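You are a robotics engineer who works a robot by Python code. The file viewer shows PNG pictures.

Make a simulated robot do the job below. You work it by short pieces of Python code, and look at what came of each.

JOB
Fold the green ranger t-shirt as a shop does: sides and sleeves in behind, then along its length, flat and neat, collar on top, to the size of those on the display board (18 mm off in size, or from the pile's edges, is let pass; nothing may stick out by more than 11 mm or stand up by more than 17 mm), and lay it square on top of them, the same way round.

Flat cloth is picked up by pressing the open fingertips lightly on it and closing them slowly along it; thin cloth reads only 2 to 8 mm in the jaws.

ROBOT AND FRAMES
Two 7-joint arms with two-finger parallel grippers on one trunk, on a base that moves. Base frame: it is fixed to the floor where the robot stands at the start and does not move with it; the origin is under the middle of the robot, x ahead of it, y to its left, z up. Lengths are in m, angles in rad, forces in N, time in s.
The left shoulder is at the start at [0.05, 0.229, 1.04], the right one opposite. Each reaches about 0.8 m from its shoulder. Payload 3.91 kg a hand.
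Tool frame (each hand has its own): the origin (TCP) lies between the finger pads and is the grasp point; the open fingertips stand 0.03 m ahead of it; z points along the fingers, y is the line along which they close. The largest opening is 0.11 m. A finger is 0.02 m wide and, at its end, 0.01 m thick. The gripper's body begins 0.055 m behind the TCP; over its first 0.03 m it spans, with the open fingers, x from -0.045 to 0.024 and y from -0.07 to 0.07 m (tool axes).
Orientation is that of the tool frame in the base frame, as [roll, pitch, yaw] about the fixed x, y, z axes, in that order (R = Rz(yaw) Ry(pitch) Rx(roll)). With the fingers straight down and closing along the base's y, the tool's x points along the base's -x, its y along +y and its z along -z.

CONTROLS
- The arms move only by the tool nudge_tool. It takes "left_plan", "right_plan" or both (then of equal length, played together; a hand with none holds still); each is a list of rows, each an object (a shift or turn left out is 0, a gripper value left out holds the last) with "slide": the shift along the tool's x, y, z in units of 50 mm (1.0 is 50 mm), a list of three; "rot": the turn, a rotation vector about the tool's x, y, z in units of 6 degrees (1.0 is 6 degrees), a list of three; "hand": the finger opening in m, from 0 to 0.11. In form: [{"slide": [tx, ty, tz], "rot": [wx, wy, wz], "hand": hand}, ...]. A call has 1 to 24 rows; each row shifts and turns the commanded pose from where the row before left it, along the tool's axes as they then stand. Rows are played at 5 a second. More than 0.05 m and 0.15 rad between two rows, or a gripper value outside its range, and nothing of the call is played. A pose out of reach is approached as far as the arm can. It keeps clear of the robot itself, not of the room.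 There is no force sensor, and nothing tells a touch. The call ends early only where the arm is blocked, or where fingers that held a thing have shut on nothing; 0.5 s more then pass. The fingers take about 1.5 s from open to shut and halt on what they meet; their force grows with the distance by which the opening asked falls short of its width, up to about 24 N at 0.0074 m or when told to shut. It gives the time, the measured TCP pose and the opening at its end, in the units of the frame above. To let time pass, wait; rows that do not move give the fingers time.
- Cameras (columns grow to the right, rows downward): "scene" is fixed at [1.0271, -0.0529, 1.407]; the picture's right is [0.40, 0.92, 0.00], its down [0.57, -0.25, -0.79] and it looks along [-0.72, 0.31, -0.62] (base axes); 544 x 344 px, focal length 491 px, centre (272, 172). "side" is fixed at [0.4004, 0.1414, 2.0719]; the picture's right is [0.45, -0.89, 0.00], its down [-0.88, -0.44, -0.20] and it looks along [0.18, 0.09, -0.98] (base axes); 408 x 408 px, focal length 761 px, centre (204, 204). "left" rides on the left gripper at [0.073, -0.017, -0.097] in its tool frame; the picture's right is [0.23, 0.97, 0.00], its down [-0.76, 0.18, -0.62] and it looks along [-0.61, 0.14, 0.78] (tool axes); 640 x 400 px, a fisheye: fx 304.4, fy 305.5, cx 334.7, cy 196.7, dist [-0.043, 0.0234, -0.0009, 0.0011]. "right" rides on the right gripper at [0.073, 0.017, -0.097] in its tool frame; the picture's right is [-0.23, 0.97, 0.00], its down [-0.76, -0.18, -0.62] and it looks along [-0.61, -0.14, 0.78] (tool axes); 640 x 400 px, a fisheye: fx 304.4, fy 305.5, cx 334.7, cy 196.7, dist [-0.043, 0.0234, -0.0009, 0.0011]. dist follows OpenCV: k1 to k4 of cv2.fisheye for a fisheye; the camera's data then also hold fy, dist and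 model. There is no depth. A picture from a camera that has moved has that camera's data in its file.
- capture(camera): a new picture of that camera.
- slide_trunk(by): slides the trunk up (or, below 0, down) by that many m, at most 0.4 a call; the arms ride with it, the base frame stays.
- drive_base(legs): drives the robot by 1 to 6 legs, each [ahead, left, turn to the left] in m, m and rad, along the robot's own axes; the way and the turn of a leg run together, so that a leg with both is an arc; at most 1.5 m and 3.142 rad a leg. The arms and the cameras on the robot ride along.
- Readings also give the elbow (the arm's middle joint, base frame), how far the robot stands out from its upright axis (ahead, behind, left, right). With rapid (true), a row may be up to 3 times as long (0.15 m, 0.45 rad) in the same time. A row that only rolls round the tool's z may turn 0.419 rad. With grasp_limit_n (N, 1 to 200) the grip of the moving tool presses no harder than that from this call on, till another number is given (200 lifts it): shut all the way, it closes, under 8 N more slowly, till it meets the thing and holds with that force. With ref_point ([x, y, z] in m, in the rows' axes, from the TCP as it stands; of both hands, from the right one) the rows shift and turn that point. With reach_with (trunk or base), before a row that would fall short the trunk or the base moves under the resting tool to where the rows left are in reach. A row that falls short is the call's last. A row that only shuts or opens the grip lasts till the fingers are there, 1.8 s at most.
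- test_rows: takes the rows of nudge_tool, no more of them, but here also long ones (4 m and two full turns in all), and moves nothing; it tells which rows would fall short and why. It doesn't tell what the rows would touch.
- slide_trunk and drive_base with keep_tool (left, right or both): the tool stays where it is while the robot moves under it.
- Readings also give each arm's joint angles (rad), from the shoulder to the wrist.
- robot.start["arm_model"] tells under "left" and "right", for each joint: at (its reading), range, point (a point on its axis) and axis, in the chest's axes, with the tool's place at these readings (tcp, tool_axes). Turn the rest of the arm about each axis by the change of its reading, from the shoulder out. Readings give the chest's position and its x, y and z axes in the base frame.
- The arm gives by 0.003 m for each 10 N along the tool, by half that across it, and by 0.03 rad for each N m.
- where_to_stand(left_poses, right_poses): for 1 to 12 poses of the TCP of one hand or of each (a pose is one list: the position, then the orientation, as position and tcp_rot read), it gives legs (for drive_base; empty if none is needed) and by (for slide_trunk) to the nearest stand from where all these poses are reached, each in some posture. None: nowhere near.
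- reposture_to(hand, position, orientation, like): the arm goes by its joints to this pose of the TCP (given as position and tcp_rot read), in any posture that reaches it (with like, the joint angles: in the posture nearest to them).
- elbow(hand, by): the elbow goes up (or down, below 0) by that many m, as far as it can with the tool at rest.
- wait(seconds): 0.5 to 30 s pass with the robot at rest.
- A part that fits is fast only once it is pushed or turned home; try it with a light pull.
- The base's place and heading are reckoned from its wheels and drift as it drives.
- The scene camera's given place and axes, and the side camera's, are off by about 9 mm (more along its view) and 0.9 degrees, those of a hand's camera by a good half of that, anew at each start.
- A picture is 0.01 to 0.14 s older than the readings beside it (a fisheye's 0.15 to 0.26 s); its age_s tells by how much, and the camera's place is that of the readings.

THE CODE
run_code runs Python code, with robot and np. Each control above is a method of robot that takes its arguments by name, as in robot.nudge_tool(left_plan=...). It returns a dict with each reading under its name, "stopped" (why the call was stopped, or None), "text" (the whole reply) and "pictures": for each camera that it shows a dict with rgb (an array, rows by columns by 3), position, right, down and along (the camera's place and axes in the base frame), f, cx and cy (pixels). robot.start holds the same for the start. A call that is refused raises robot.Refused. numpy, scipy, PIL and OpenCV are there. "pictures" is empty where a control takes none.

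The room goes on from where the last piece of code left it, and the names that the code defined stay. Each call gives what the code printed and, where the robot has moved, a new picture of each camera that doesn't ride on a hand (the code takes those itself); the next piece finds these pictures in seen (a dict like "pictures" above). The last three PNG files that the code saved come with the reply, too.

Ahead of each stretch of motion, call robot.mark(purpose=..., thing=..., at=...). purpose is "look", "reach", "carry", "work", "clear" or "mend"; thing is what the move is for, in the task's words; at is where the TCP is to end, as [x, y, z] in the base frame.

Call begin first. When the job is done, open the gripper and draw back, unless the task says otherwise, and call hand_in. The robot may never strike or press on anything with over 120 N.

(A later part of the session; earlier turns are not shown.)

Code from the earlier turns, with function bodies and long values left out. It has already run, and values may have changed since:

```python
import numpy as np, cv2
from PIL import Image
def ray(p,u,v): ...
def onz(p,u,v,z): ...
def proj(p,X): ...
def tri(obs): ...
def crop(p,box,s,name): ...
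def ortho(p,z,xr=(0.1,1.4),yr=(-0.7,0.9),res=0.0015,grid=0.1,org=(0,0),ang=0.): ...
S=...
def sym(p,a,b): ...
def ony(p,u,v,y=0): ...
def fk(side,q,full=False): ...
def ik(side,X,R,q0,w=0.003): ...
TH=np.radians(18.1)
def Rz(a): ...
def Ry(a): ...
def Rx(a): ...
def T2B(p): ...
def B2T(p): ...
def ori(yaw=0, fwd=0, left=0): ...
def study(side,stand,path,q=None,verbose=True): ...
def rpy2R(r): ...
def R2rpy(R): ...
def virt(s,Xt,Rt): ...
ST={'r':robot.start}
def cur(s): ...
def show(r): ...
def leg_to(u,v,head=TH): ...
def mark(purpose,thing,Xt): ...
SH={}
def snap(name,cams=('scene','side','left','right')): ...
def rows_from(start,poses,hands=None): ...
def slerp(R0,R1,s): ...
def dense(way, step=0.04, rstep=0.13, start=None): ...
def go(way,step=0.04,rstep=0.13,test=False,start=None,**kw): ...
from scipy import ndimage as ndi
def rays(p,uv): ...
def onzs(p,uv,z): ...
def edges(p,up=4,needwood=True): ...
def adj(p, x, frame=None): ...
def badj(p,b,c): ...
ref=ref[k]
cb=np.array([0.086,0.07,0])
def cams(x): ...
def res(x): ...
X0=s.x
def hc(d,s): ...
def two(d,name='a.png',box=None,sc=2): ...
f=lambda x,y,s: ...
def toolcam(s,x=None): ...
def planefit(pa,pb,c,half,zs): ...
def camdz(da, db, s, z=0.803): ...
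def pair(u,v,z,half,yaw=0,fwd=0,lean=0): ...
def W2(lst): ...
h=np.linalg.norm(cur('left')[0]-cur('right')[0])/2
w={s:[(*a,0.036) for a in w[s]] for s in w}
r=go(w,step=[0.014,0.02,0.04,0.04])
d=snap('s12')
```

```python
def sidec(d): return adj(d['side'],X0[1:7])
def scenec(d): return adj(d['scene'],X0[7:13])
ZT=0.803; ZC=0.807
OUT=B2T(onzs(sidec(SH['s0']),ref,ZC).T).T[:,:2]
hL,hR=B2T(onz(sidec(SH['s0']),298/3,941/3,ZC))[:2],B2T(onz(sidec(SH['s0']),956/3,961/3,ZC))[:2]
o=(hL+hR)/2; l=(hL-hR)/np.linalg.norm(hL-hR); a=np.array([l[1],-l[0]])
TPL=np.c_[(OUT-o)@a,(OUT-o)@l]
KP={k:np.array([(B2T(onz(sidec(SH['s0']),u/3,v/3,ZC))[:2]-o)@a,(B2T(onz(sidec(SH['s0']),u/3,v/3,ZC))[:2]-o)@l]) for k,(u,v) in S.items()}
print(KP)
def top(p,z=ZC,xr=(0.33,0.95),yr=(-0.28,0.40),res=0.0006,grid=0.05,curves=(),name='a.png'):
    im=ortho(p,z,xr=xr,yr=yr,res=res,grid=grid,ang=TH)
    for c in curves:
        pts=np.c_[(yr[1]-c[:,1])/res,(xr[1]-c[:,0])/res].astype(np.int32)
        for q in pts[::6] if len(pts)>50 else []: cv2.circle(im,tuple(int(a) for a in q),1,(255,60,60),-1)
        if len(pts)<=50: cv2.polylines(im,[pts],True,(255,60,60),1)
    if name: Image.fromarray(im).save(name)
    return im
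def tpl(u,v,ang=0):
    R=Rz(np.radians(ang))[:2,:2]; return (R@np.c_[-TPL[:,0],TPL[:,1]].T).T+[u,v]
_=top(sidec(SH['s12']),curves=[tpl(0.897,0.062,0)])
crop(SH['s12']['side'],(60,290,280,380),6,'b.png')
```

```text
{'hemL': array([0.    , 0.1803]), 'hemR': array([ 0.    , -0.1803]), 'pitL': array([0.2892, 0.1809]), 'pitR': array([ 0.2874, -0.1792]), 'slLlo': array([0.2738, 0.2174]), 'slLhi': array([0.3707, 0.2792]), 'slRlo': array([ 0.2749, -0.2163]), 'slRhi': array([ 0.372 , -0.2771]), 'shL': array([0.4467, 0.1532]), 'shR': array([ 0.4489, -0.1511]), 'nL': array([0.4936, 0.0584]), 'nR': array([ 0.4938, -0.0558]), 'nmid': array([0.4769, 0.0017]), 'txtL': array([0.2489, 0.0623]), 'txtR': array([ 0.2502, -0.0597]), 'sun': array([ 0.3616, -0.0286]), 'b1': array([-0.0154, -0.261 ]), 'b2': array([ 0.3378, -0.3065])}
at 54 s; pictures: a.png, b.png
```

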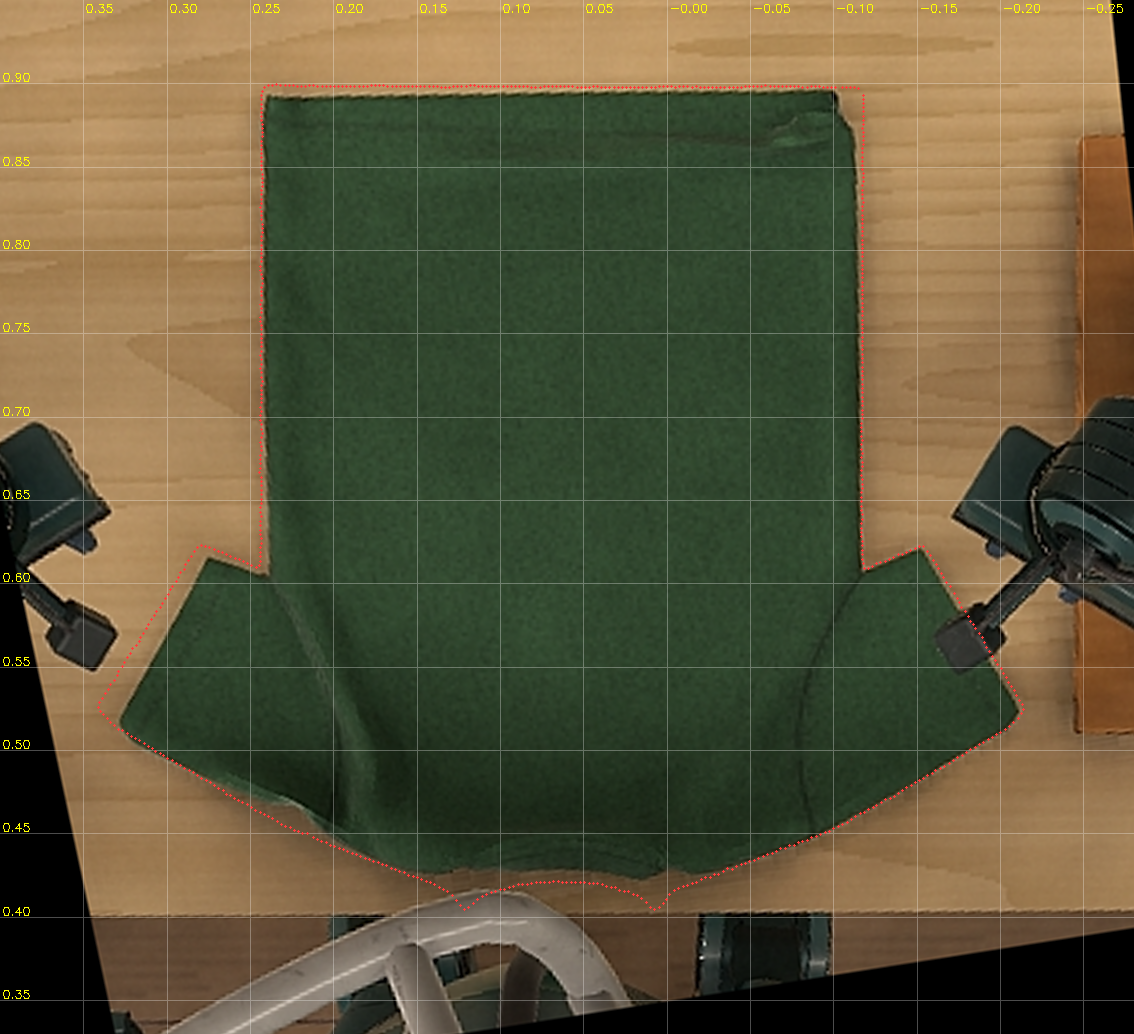

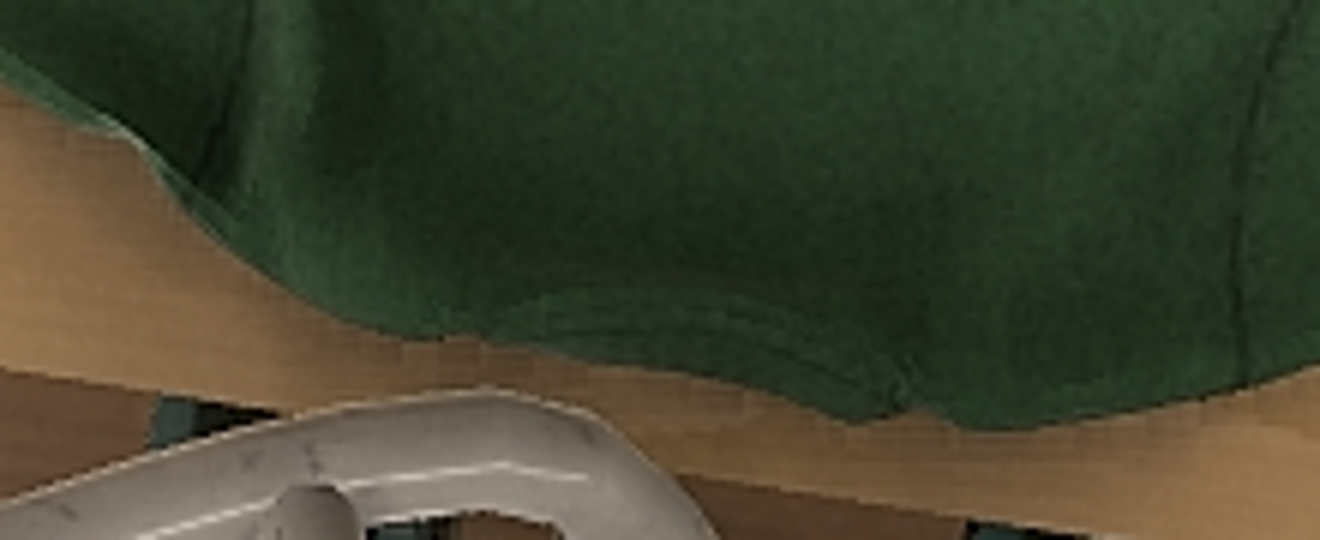

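```python
for fw in (0,-15,-25):
  for yl in (0,):
    w={'left':[((0.47,0.19,0.92),ori(yl,fw)),((0.46,0.18,0.835),ori(yl,fw)),((0.46,0.17,0.875),ori(yl,fw)),((0.41,0.17,0.875),ori(yl,fw)),((0.41,0.18,0.835),ori(yl,fw))],
       'right':[((0.47,-0.07,0.92),ori(-yl,fw)),((0.46,-0.062,0.835),ori(-yl,fw)),((0.46,-0.05,0.875),ori(-yl,fw)),((0.41,-0.05,0.875),ori(-yl,fw)),((0.41,-0.062,0.835),ori(-yl,fw))]}
    print(fw,yl); go(w,test=True)
```

```text
0 0
15 rows; left hand would fall short: row 1, 4, 5 (row 1: joint 4 at its end (1 is at the shoulder); short by 0.021 m and 0.052 rad; the last pose is in reach with the trunk moved by -0.35 m; with reach_with the robot looks for a place from which the rows are in reach)
right hand would fall short: row 1, 4, 5 (row 1: joint 4 at its end (1 is at the shoulder); short by 0.02 m and 0.052 rad; the last pose is in reach with the trunk moved by -0.35 m; with reach_with the robot looks for a place from which the rows are in reach)
-15 0
15 rows; left hand would fall short: row 4, 5 (row 4: the arm would meet the robot's body; short by 0.016 m and 0.0 rad; another posture of the arm reaches the last pose; with reach_with the robot looks for a place from which the rows are in reach)
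right hand would fall short: row 4, 5 (row 4: the arm would meet the robot's body; short by 0.02 m and 0.0 rad; another posture of the arm reaches the last pose; with reach_with the robot looks for a place from which the rows are in reach)
-25 0
15 rows; every row is in reach
at 54 s; pictures: scene, side
```

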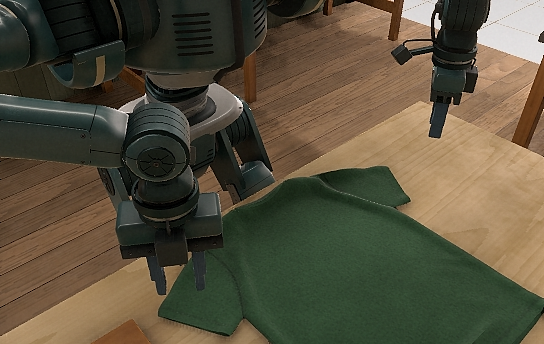

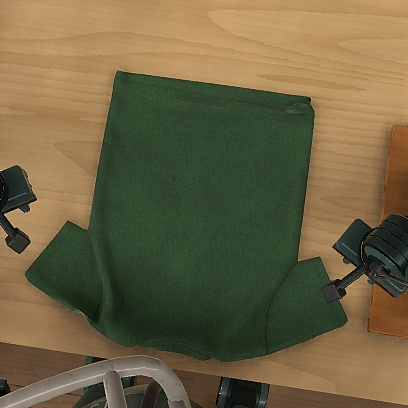

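```python
mark('mend','green ranger t-shirt, curled collar',(0.46,-0.062,0.90))
r=robot.drive_base(legs=[leg_to(0.15,0.064,ST['r']['robot x, y, heading'][2])]); show(r)
w={'left':[((0.462,0.185,0.905),ori(0),0.04)],'right':[((0.46,-0.062,0.905),ori(0),0.036)]}
r=go(w,step=0.03,rstep=0.11)
d=snap('s13'); two(d,'a.png',box=(0,0,640,280),sc=1.5)
crop(d['left'],(0,0,480,240),3,'b.png'); crop(d['right'],(160,0,640,240),3,'c.png')
```

```text
t 55.7 stopped None
  left [0.5174 0.3365 0.9608] z-axis [ 0.001 -0.001 -1.   ] x-axis [-0.85  -0.528  0.   ] open 0.036 q [1.974, 1.152, -2.068, 2.164, -1.506, 1.377, -1.621] elb [0.33 0.57 1.21]
  right [ 0.5175 -0.2041  0.9606] z-axis [-0.001  0.002 -1.   ] x-axis [-0.849  0.528  0.002] open 0.036 q [2.011, 1.117, -2.115, 2.164, -1.491, 1.347, -1.6] elb [ 0.34 -0.44  1.22]
  base T [0.148  0.0597] 17.8189874285686 chest z 1.1602 out [0.42, 0.3, 0.57, 0.57]
t 57.3 stopped None
  left [0.4615 0.1843 0.9046] z-axis [-0.002  0.002 -1.   ] x-axis [-1.     0.005  0.002] open 0.04 q [1.768, 0.649, -2.033, 2.276, -1.67, 1.213, -1.538] elb [0.45 0.46 1.2 ]
  right [ 0.4603 -0.0614  0.9051] z-axis [ 0.    -0.007 -1.   ] x-axis [-1.    -0.004  0.   ] open 0.036 q [1.806, 0.639, -2.073, 2.285, -1.662, 1.183, -1.531] elb [ 0.45 -0.34  1.21]
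  base T [0.1479 0.0597] 17.8189874285686 chest z 1.1606 out [0.37, 0.3, 0.47, 0.47]
  err left [-0.5 -0.7 -0.4] mm [ 0.0016  0.002  -0.0053]
  err right [0.3 0.6 0.1] mm [-0.0066 -0.      0.0037]
at 57 s; pictures: scene, side, a.png, b.png, c.png
```

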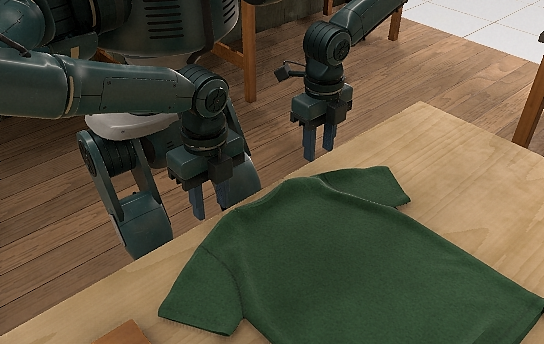

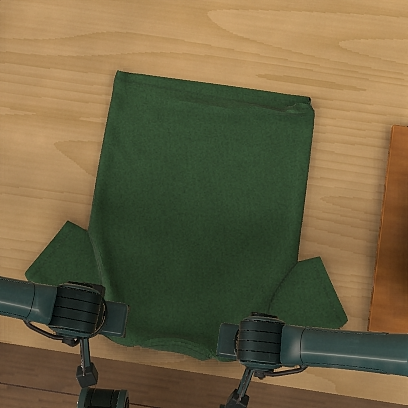

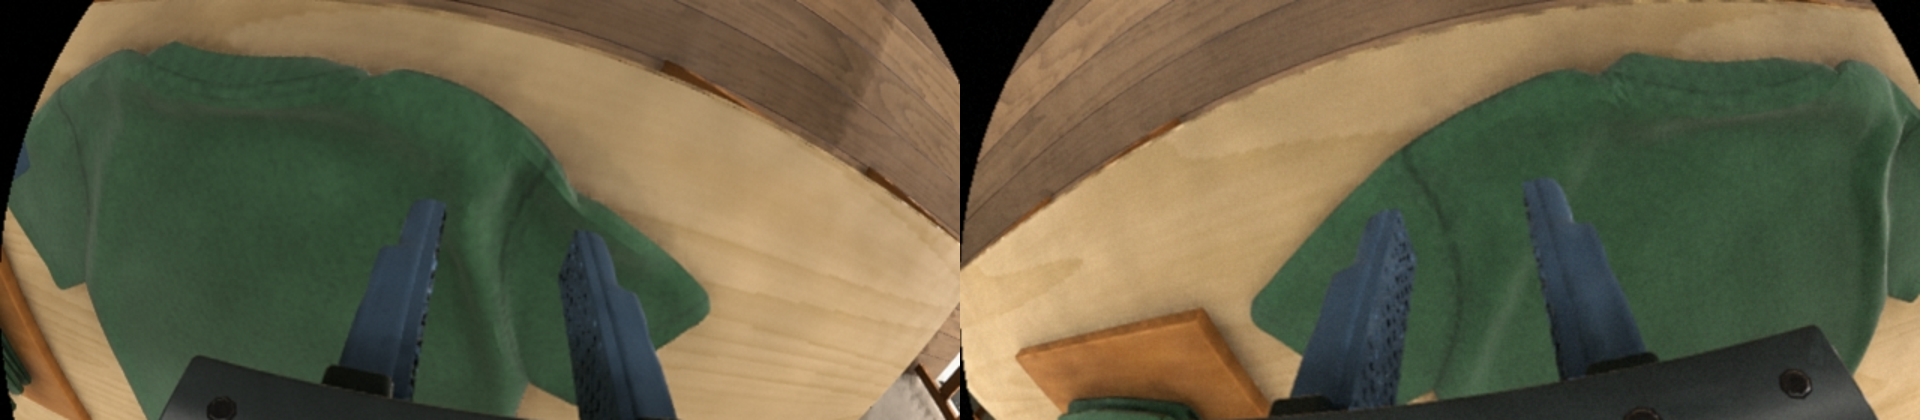

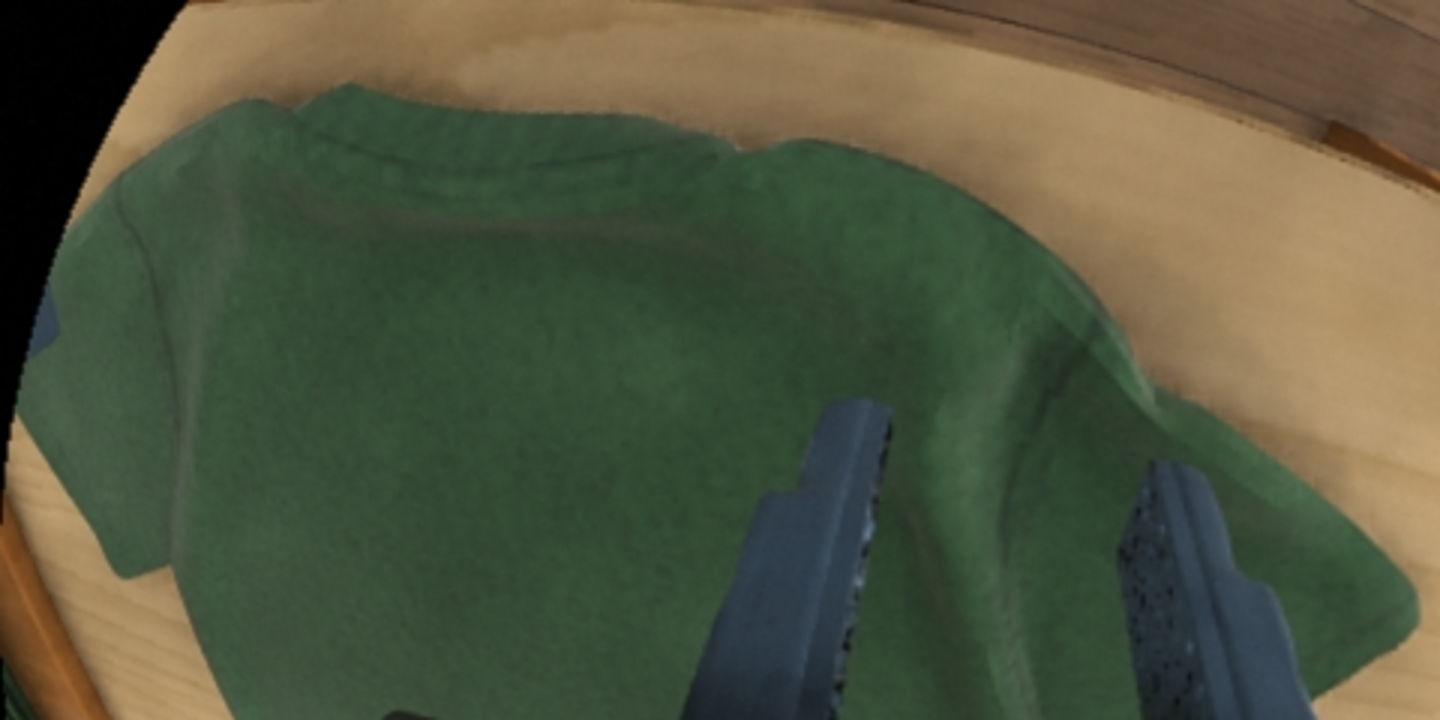

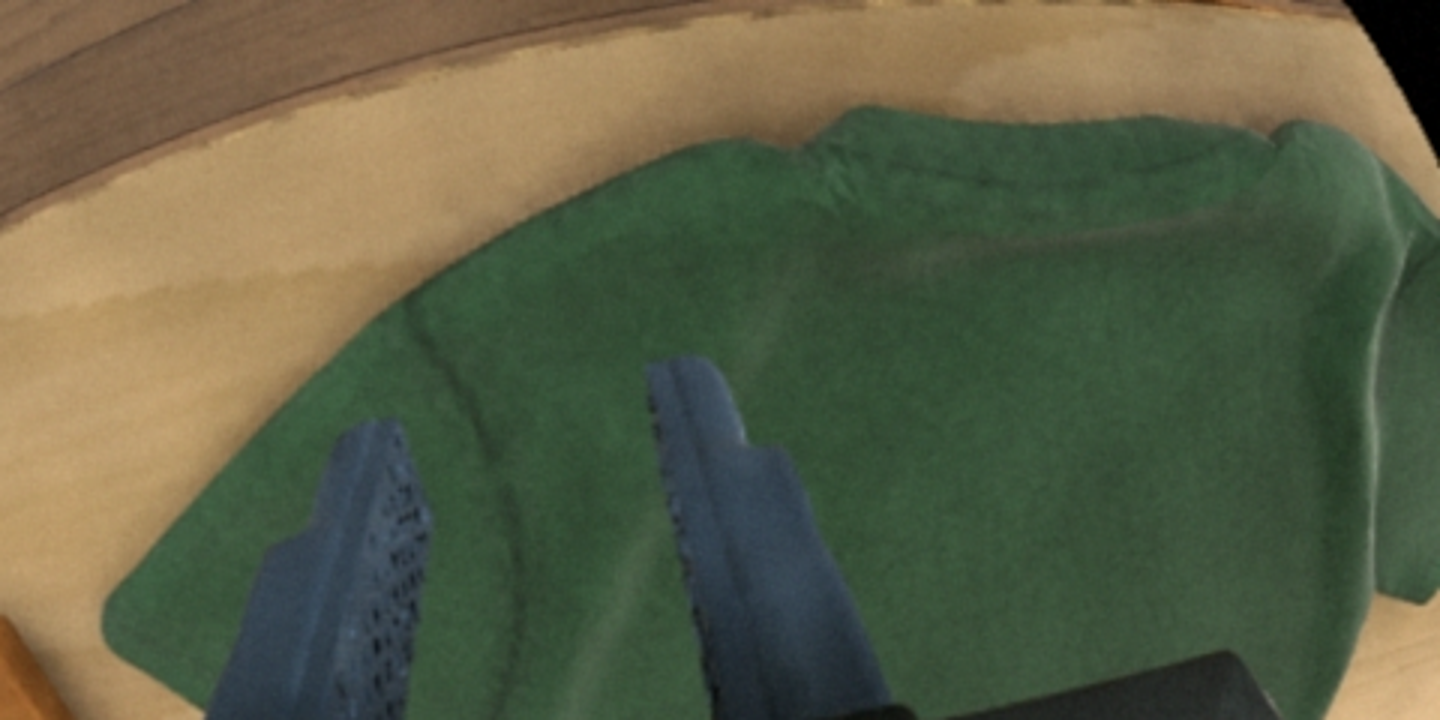

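```python
d=SH['s13']; pl,pr=hc(d,'left'),hc(d,'right')
for n,a,b in [('tipR',(353,85),(865,107)),('notchR',(293,108),(800,150)),('notchL',(740,151),(1270,141)),('bandL',(640,116),(1170,117)),('seamR',(118,185),(408,293)),('humpL',(815,139),(1305,121))]:
    X,e=tri([(pl,a[0]/3,a[1]/3),(pr,160+b[0]/3,b[1]/3)]); print(n,B2T(X),e)
print('seamL',B2T(tri([(pl,1092/3,340/3),(sidec(SH['s12']),60+195/6,290+180/6),(scenec(d),140+712/4,120+220/4)])[0]))
a=top(pl,xr=(0.36,0.66),yr=(-0.25,0.37),name=None); b=top(pr,xr=(0.36,0.66),yr=(-0.25,0.37),name=None)
Image.fromarray(np.vstack([a,b])).save('a.png')
```

```text
tipR [0.4224 0.0127 0.8112] [array([-0.5,  4.6]), array([-0.9, -5.3])]
notchR [ 0.4279 -0.0041  0.8166] [array([-0.7,  6. ]), array([-1.3, -7.2])]
notchL [0.4313 0.1197 0.8189] [array([-0.9,  4.5]), array([-0.4, -4. ])]
bandL [0.4278 0.0932 0.8102] [array([-0.8,  4.5]), array([-0.5, -4.2])]
seamR [ 0.447  -0.0905  0.8106] [array([-0.2,  2.5]), array([-0.8, -3.3])]
humpL [0.4267 0.1347 0.8165] [array([-0.8,  4. ]), array([-0.3, -3.5])]
seamL [0.4556 0.1997 0.8192]
at 57 s; pictures: a.png
```

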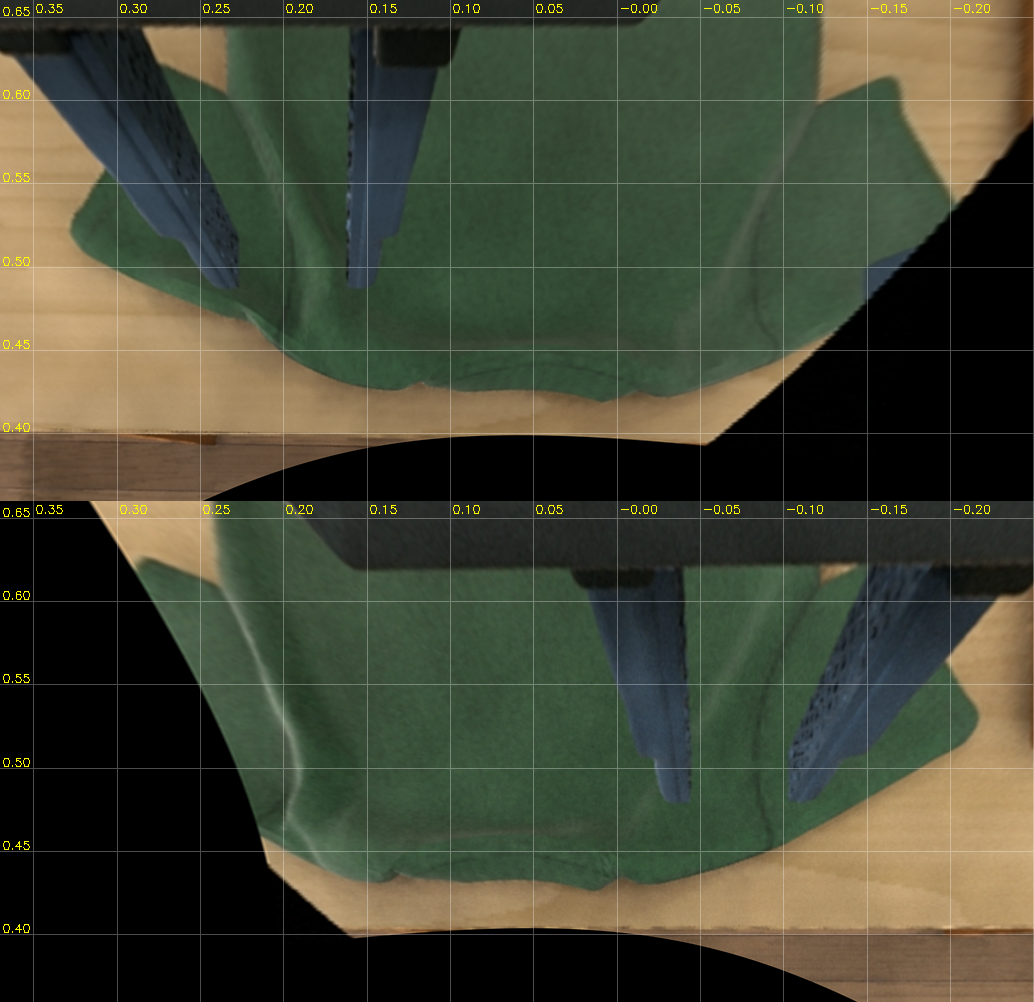

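```python
mark('mend','green ranger t-shirt, curled collar',(0.457,-0.055,0.832))
w={'left':[((0.455,0.178,0.86),ori(0),0.04),((0.455,0.178,0.842),ori(0)),((0.455,0.178,0.8315),ori(0))],
   'right':[((0.460,-0.055,0.86),ori(0),0.04),((0.460,-0.055,0.842),ori(0)),((0.460,-0.055,0.8325),ori(0))]}
r=go(w,step=[0.025,0.01,0.005])
def pinch(sides,shift,h0=0.04,n=9):
    hs=np.linspace(h0,0,n+1)[1:]; pl={}
    for s in sides:
        R=cur(s)[1]; dv=R.T@np.array(shift.get(s,(0,0,0)),float)/n/0.05
        pl[s+'_plan']=[{'slide':[float(a) for a in dv],'hand':float(h)} for h in hs]+[{'hand':0.0}]
    r=robot.nudge_tool(**pl); show(r); return r
d=snap('s14')
r=pinch(['left','right'],{'left':(0,-0.010,0),'right':(0,0.010,0)})
d=snap('s15'); two(d,'a.png',box=(0,0,640,280),sc=1.5)
```

```text
t 59.0 stopped None
  left [0.4554 0.178  0.834 ] z-axis [ 0.    -0.002 -1.   ] x-axis [-1.    -0.006  0.   ] open 0.04 q [1.611, 0.574, -2.136, 2.199, -1.883, 1.115, -1.447] elb [0.47 0.45 1.16]
  right [ 0.4598 -0.0549  0.8336] z-axis [ 0.005  0.004 -1.   ] x-axis [-1.     0.005 -0.005] open 0.04 q [1.644, 0.565, -2.169, 2.192, -1.873, 1.08, -1.454] elb [ 0.47 -0.32  1.17]
  base T [0.1479 0.0597] 17.933578987594768 chest z 1.1603 out [0.38, 0.3, 0.45, 0.45]
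  err left [0.4 0.  2.5] mm [-0.0016 -0.      0.0057]
  err right [-0.2  0.1  1.1] mm [ 0.0036 -0.005  -0.0053]
t 61.1 stopped None
  left [0.4559 0.1685 0.8338] z-axis [ 0.007 -0.002 -1.   ] x-axis [-1.    -0.005 -0.007] open 0.0043 q [1.604, 0.541, -2.122, 2.189, -1.887, 1.124, -1.422] elb [0.47 0.44 1.16]
  right [ 0.4601 -0.0457  0.8337] z-axis [ 0.003  0.007 -1.   ] x-axis [-1.     0.007 -0.003] open 0.004 q [1.635, 0.538, -2.155, 2.178, -1.864, 1.086, -1.438] elb [ 0.47 -0.31  1.17]
  base T [0.1479 0.0597] 17.933578987594768 chest z 1.1601 out [0.39, 0.3, 0.44, 0.44]
at 61 s; pictures: scene, side, a.png
```

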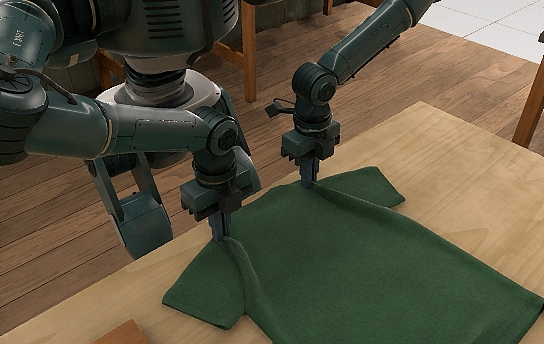

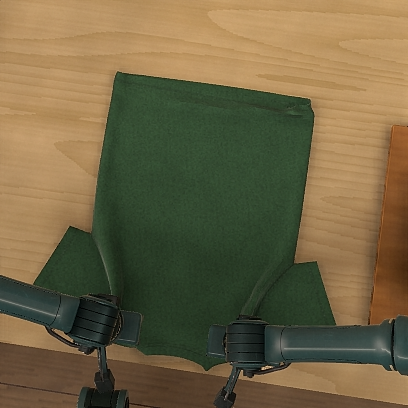

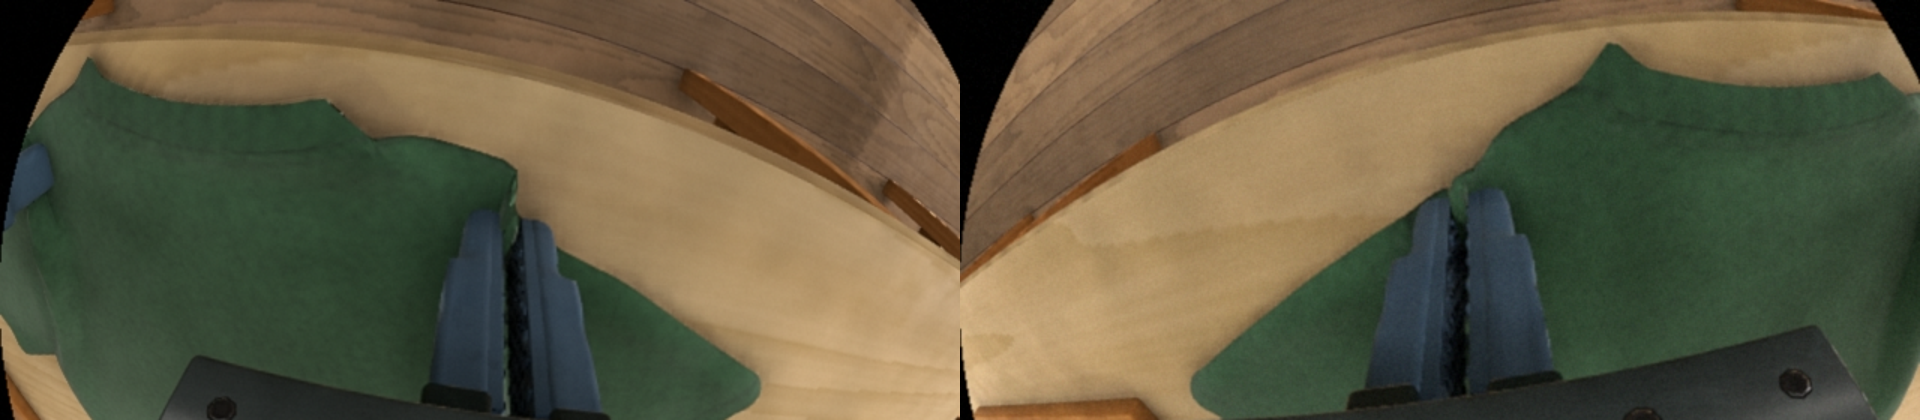

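```python
w={'left':[((0.450,0.170,0.862),ori(0)),((0.414,0.171,0.866),ori(0))],'right':[((0.454,-0.046,0.862),ori(0)),((0.417,-0.047,0.866),ori(0))]}
r=go(w,step=0.011)
d=snap('s16'); two(d,'a.png',box=(0,0,640,280),sc=1.5); _=top(sidec(d),curves=[tpl(0.85,0.062,0)],xr=(0.3,0.92),name='b.png')
```

```text
t 63.0 stopped None
  left [0.4146 0.1712 0.8644] z-axis [-0.003 -0.004 -1.   ] x-axis [-1.    -0.002  0.003] open 0.0043 q [1.648, 0.569, -2.091, 2.361, -1.874, 1.189, -1.304] elb [0.47 0.44 1.17]
  right [ 0.4169 -0.0471  0.8652] z-axis [-0.004  0.002 -1.   ] x-axis [-1.    -0.004  0.004] open 0.004 q [1.684, 0.555, -2.122, 2.356, -1.861, 1.157, -1.312] elb [ 0.47 -0.32  1.18]
  base T [0.1479 0.0597] 17.8189874285686 chest z 1.1601 out [0.38, 0.3, 0.45, 0.45]
  err left [ 0.6  0.2 -1.6] mm [-0.0036  0.003   0.0017]
  err right [-0.1 -0.1 -0.8] mm [0.0016 0.004  0.0037]
at 63 s; pictures: scene, side, a.png, b.png
```

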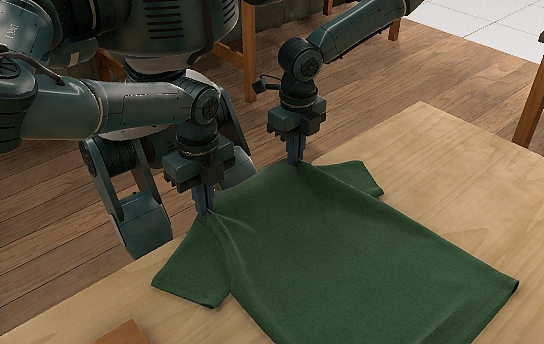

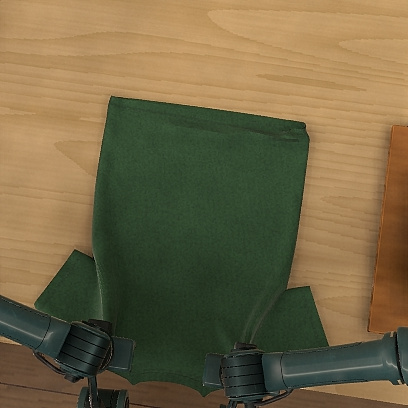

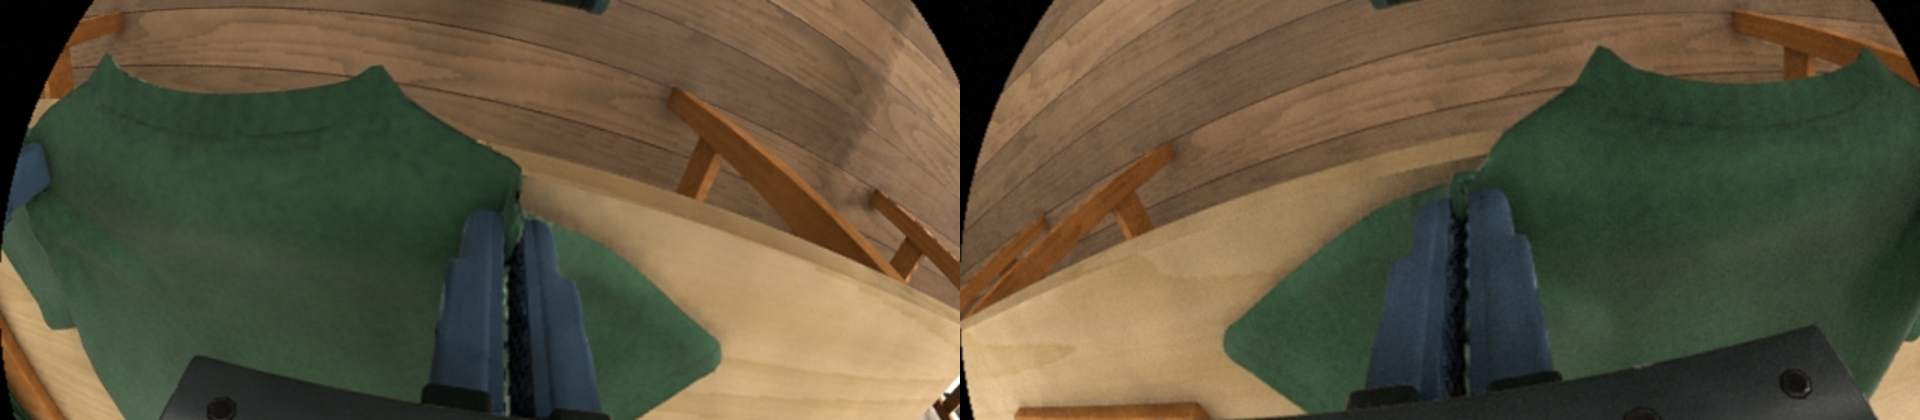

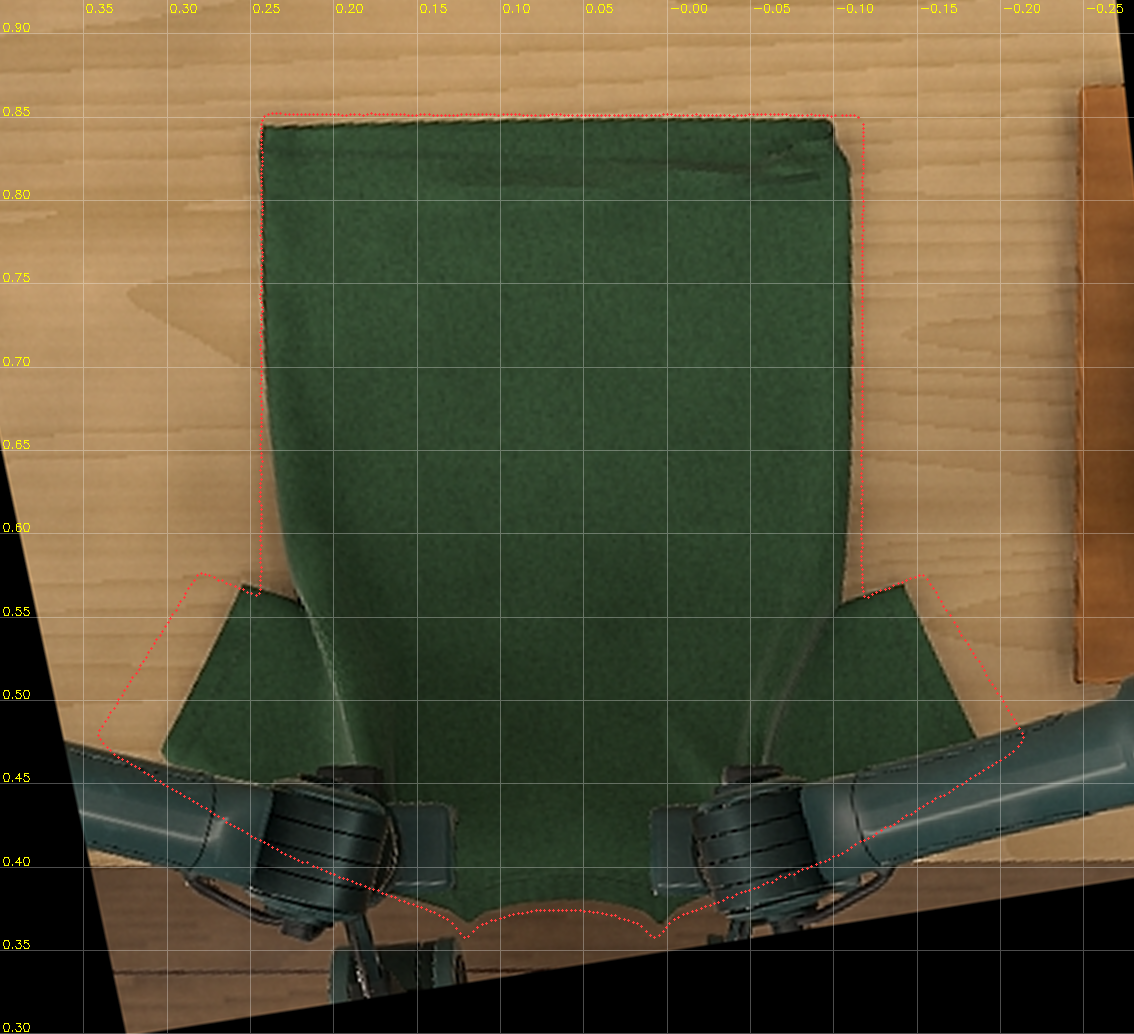

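```python
w={'left':[((0.415,0.171,0.842),ori(0)),((0.415,0.171,0.833),ori(0))],'right':[((0.417,-0.047,0.842),ori(0)),((0.417,-0.047,0.8335),ori(0))]}
n=9
for i in range(1,n+1):
    hh=0.004+0.036*i/n
    hv=hh if i>1 else 0.009
    w['left'].append(((0.415,0.171+0.018*i/n,0.833),ori(0),hv)); w['right'].append(((0.417,-0.047-0.018*i/n,0.8335),ori(0),hv))
w['left']+=[((0.415,0.189,0.833),ori(0),0.04),((0.415,0.191,0.86),ori(0)),((0.45,0.24,0.90),ori(14),0.036),((0.50,0.31,0.90),ori(32))]
w['right']+=[((0.417,-0.065,0.8335),ori(0),0.04),((0.417,-0.067,0.86),ori(0)),((0.45,-0.115,0.90),ori(-14),0.036),((0.50,-0.183,0.90),ori(-32))]
r=go(w,step=[0.012,0.005]+[0.01]*(n+1)+[0.015,0.035,0.035])
d=snap('s17'); two(d,'a.png',box=(0,0,640,280),sc=1.5); _=top(sidec(d),curves=[tpl(0.85,0.062,0)],xr=(0.3,0.92),name='b.png')
```

```text
t 68.2 stopped None
  left [0.4997 0.3099 0.9002] z-axis [-0.     0.004 -1.   ] x-axis [-0.849 -0.528 -0.002] open 0.0356 q [1.855, 1.059, -2.166, 2.211, -1.669, 1.215, -1.456] elb [0.36 0.55 1.2 ]
  right [ 0.4998 -0.1827  0.8993] z-axis [-0.001 -0.006 -1.   ] x-axis [-0.848  0.53  -0.002] open 0.0364 q [1.827, 1.056, -2.136, 2.206, -1.676, 1.229, -1.45] elb [ 0.36 -0.43  1.19]
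  base T [0.1479 0.0597] 17.8189874285686 chest z 1.1615 out [0.4, 0.3, 0.56, 0.56]
  err left [-0.3 -0.1  0.2] mm [ 0.0041  0.0002 -0.0018]
  err right [-0.2  0.3 -0.7] mm [-0.0058  0.0013  0.    ]
at 68 s; pictures: scene, side, a.png, b.png
```

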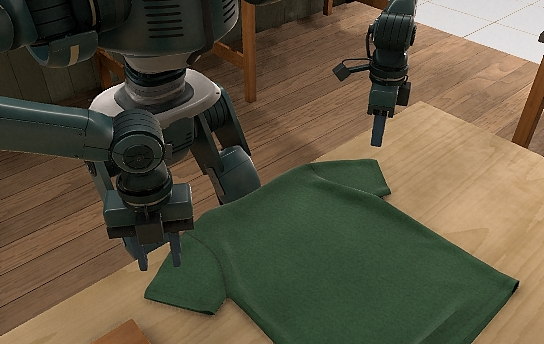

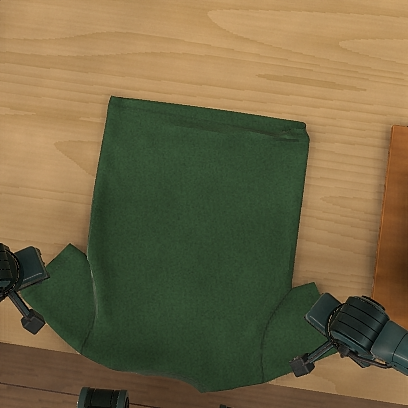

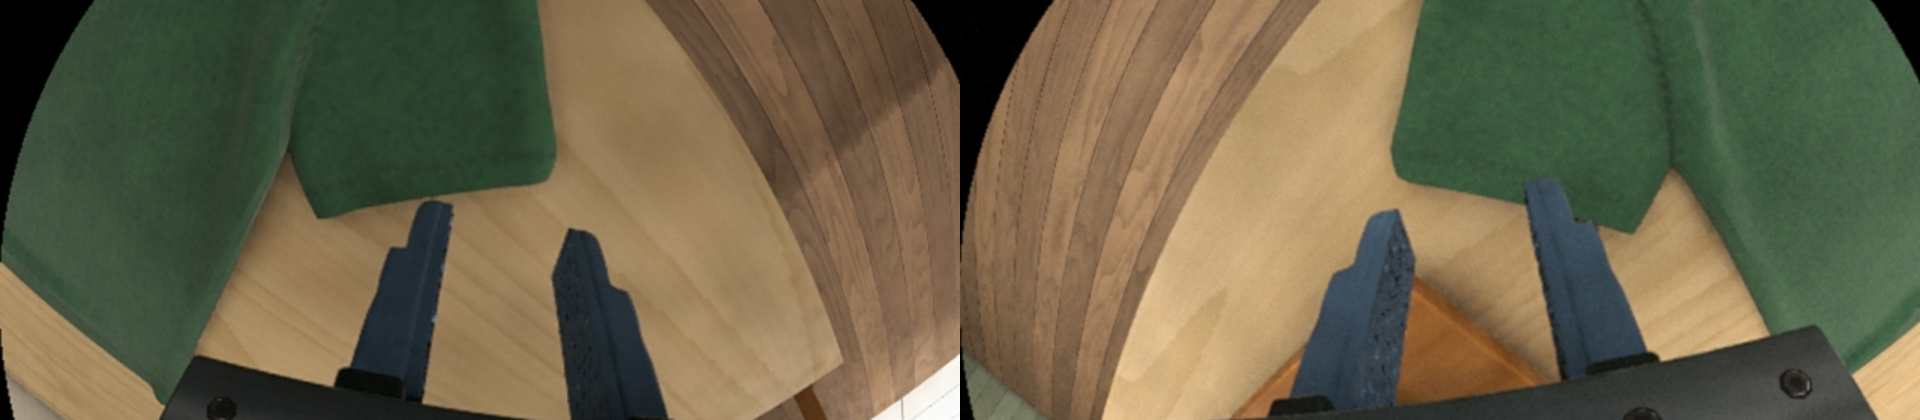

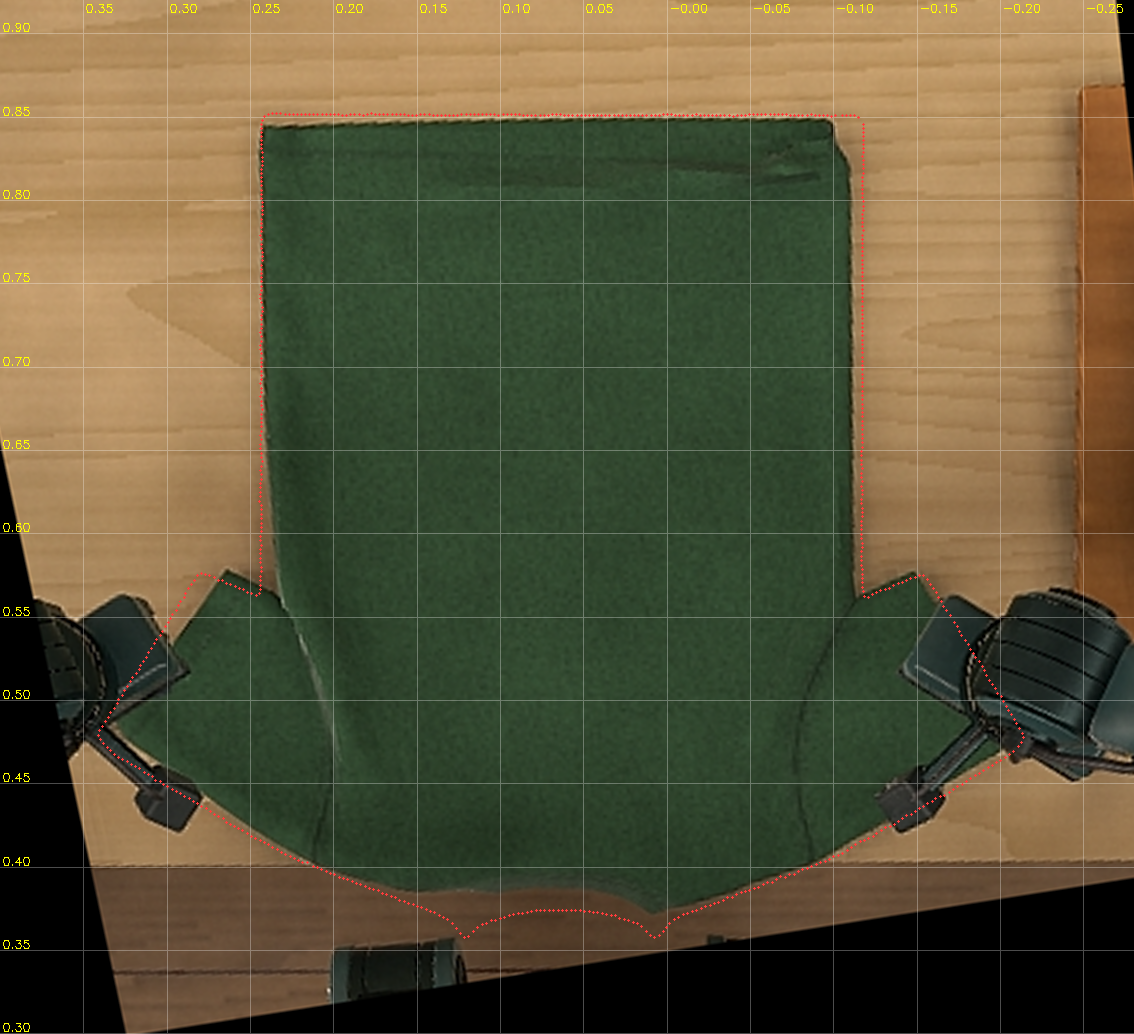

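```python
PV=[('s0','left'),('s1','right'),('s2','right'),('s8','right'),('s9','right'),('s12','right')]
def cal(n,c):
    p=hc(SH[n],c)
    return p if n=='s0' else badj(p,X0[25:28],cb)
def blob(p,kind,z=0.865):
    im=ortho(p,z,xr=(0.6,0.8),yr=(-0.5,-0.3),res=0.0005,grid=0,ang=TH).astype(float); R,G,B=im[...,0],im[...,1],im[...,2]
    m=(R>150)&(R-B>90)&(R>G+15); lab,n=ndi.label(m); best=None
    for i in range(1,n+1):
        yy,xx=np.nonzero(lab==i); u=0.8-yy.mean()*0.0005; v=-0.3-xx.mean()*0.0005
        if abs(u-0.695)<0.03 and abs(v+0.428)<0.04 and len(yy)>1500: best=(u,v,len(yy))
    return best
obs=[]
for n,c in PV:
    b=blob(cal(n,c),'sun'); print(n,b)
    if b and n!='s1': obs.append((cal(n,c),*proj(cal(n,c),T2B((b[0],b[1],0.865)))))
X,e=tri(obs); print('sun',B2T(X),e)
zp=X[2]
ims=[top(cal(n,c),z=zp,xr=(0.53,0.87),yr=(-0.56,-0.24),res=0.0006,grid=0.02,name=None) for n,c in PV]
Image.fromarray(np.vstack([np.hstack(ims[:3]),np.hstack(ims[3:])])).save('a.png')
```

```text
s0 (np.float64(0.6945098226466576), np.float64(-0.44638703956343795), 3665)
s1 (np.float64(0.68766531094201), np.float64(-0.43525728155339805), 3811)
s2 (np.float64(0.6883837544326241), np.float64(-0.43017808067375884), 4512)
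s8 (np.float64(0.6877532015277465), np.float64(-0.4251041339024938), 4451)
s9 (np.float64(0.6862469690166143), np.float64(-0.42927110462505613), 4454)
s12 None
sun [ 0.6827 -0.4185  0.8759] [array([ 0.4, -0. ]), array([ 0.7, -0.4]), array([0.2, 0.4]), array([-0.8,  0.6])]
at 68 s; pictures: a.png
```

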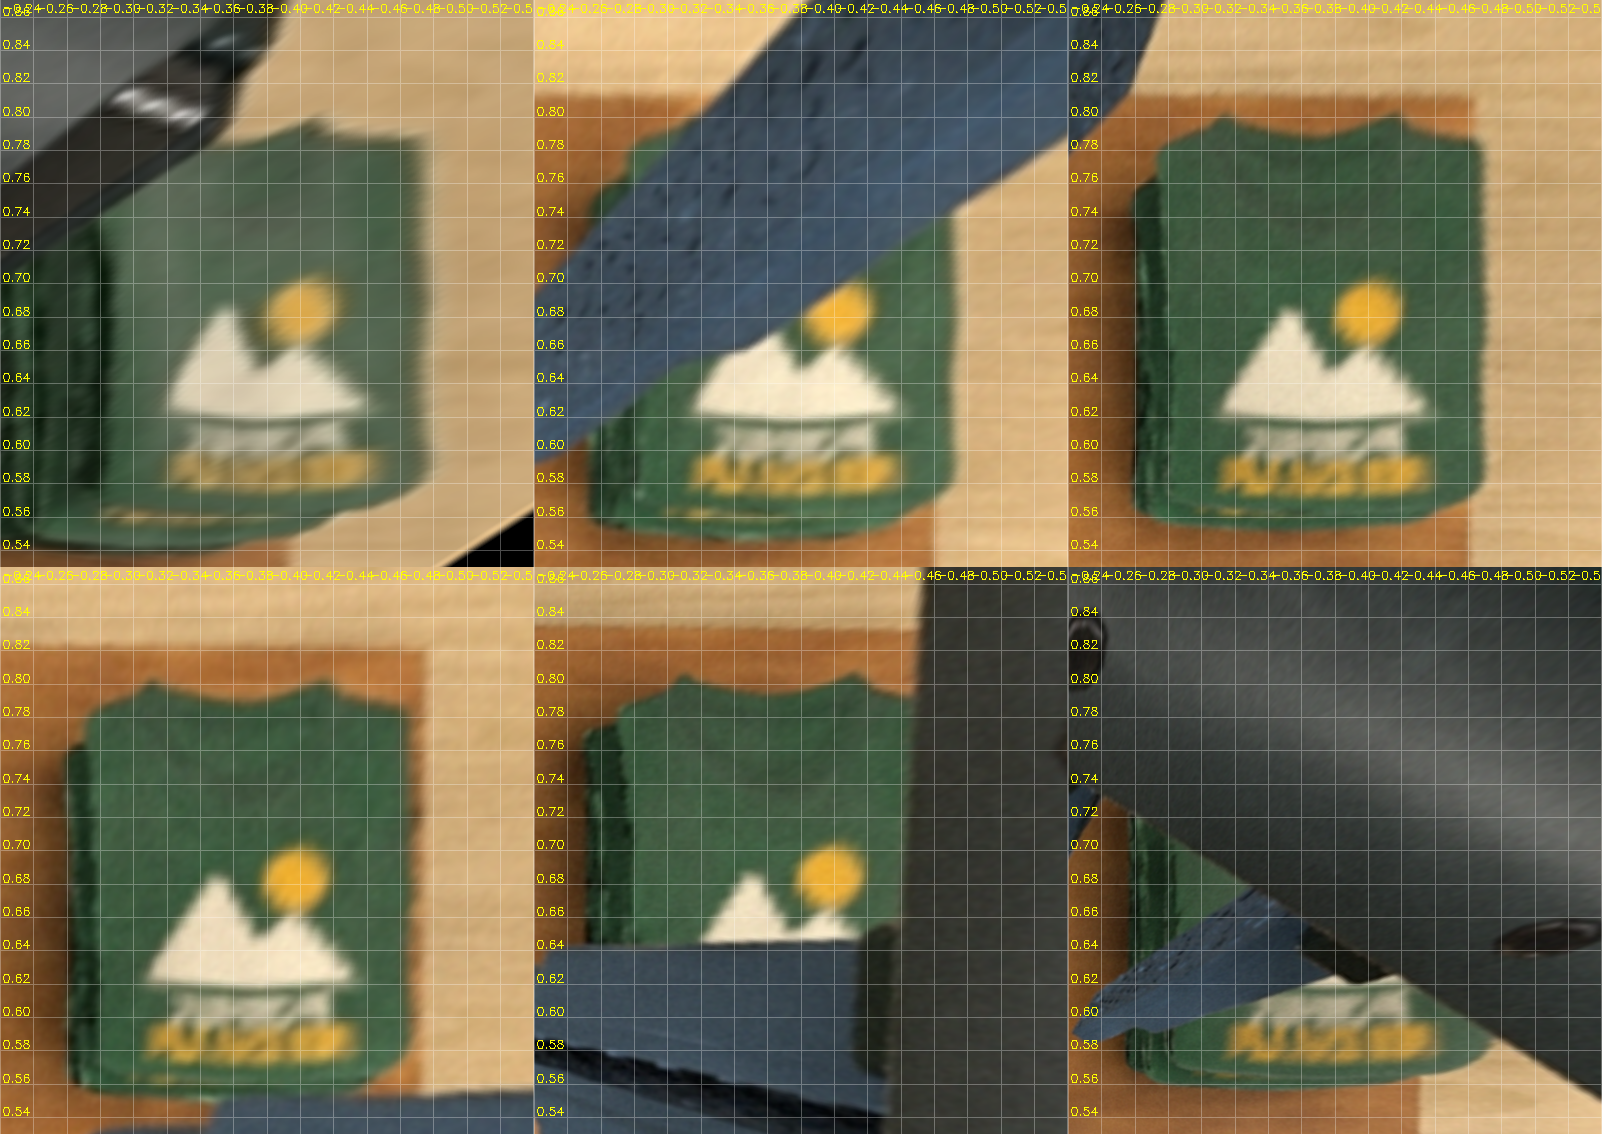

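```python
mark('reach','green ranger t-shirt, left cuff and left side',(0.815,0.226,0.87))
r=robot.drive_base(legs=[leg_to(0.21,0.13,TH+np.radians(12))],keep_tool='left'); show(r)
def tcp(tip,R): return np.array(tip,float)-0.03*R[:,2]
def pose(tip,R,*h): return (tcp(tip,R),R,*h)
def foldpath(c0,c1,k,R0f,n=12,hend=0.014):
    out=[]
    for i in range(1,n+1):
        f=i/n; ph=np.pi*f; s=(1-np.cos(ph))/2
        xy=np.array(c0)+(np.array(c1)-np.array(c0))*s
        out.append(pose((*xy,0.804+k*np.sin(ph)**0.9+hend*s),R0f(s)))
    return out
RLc=ori(-34); RRh=ori(0,12)
w={'left':[pose((0.515,0.285,0.83),RLc),pose((0.515,0.285,0.804),RLc)]+foldpath((0.508,0.275),(0.505,0.048),0.095,lambda s:ori(-34+66*s,0,15*s),8),
   'right':[pose((0.815,0.226,0.83),RRh),pose((0.815,0.226,0.804),RRh)]+foldpath((0.815,0.212),(0.815,0.122),0.04,lambda s:ori(0,12,40*s),8,0.018)}
r=go(w,test=True)
```

```text
t 70.8 stopped None
  left [0.5011 0.3065 0.9   ] z-axis [-0.     0.004 -1.   ] x-axis [-0.852 -0.524 -0.002] open 0.0356 q [1.766, 0.597, -2.037, 2.236, -1.663, 1.197, -1.18] elb [0.44 0.58 1.2 ]
  right [ 0.6051 -0.0352  0.8995] z-axis [ 0.001 -0.006 -1.   ] x-axis [-0.94   0.342 -0.003] open 0.0364 q [1.833, 1.058, -2.135, 2.21, -1.672, 1.232, -1.45] elb [ 0.52 -0.3   1.19]
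  base T [0.2114 0.1337] 29.965692685342056 chest z 1.1597 out [0.4, 0.3, 0.46, 0.56]
25 rows; every row is in reach
at 71 s; pictures: scene, side
```

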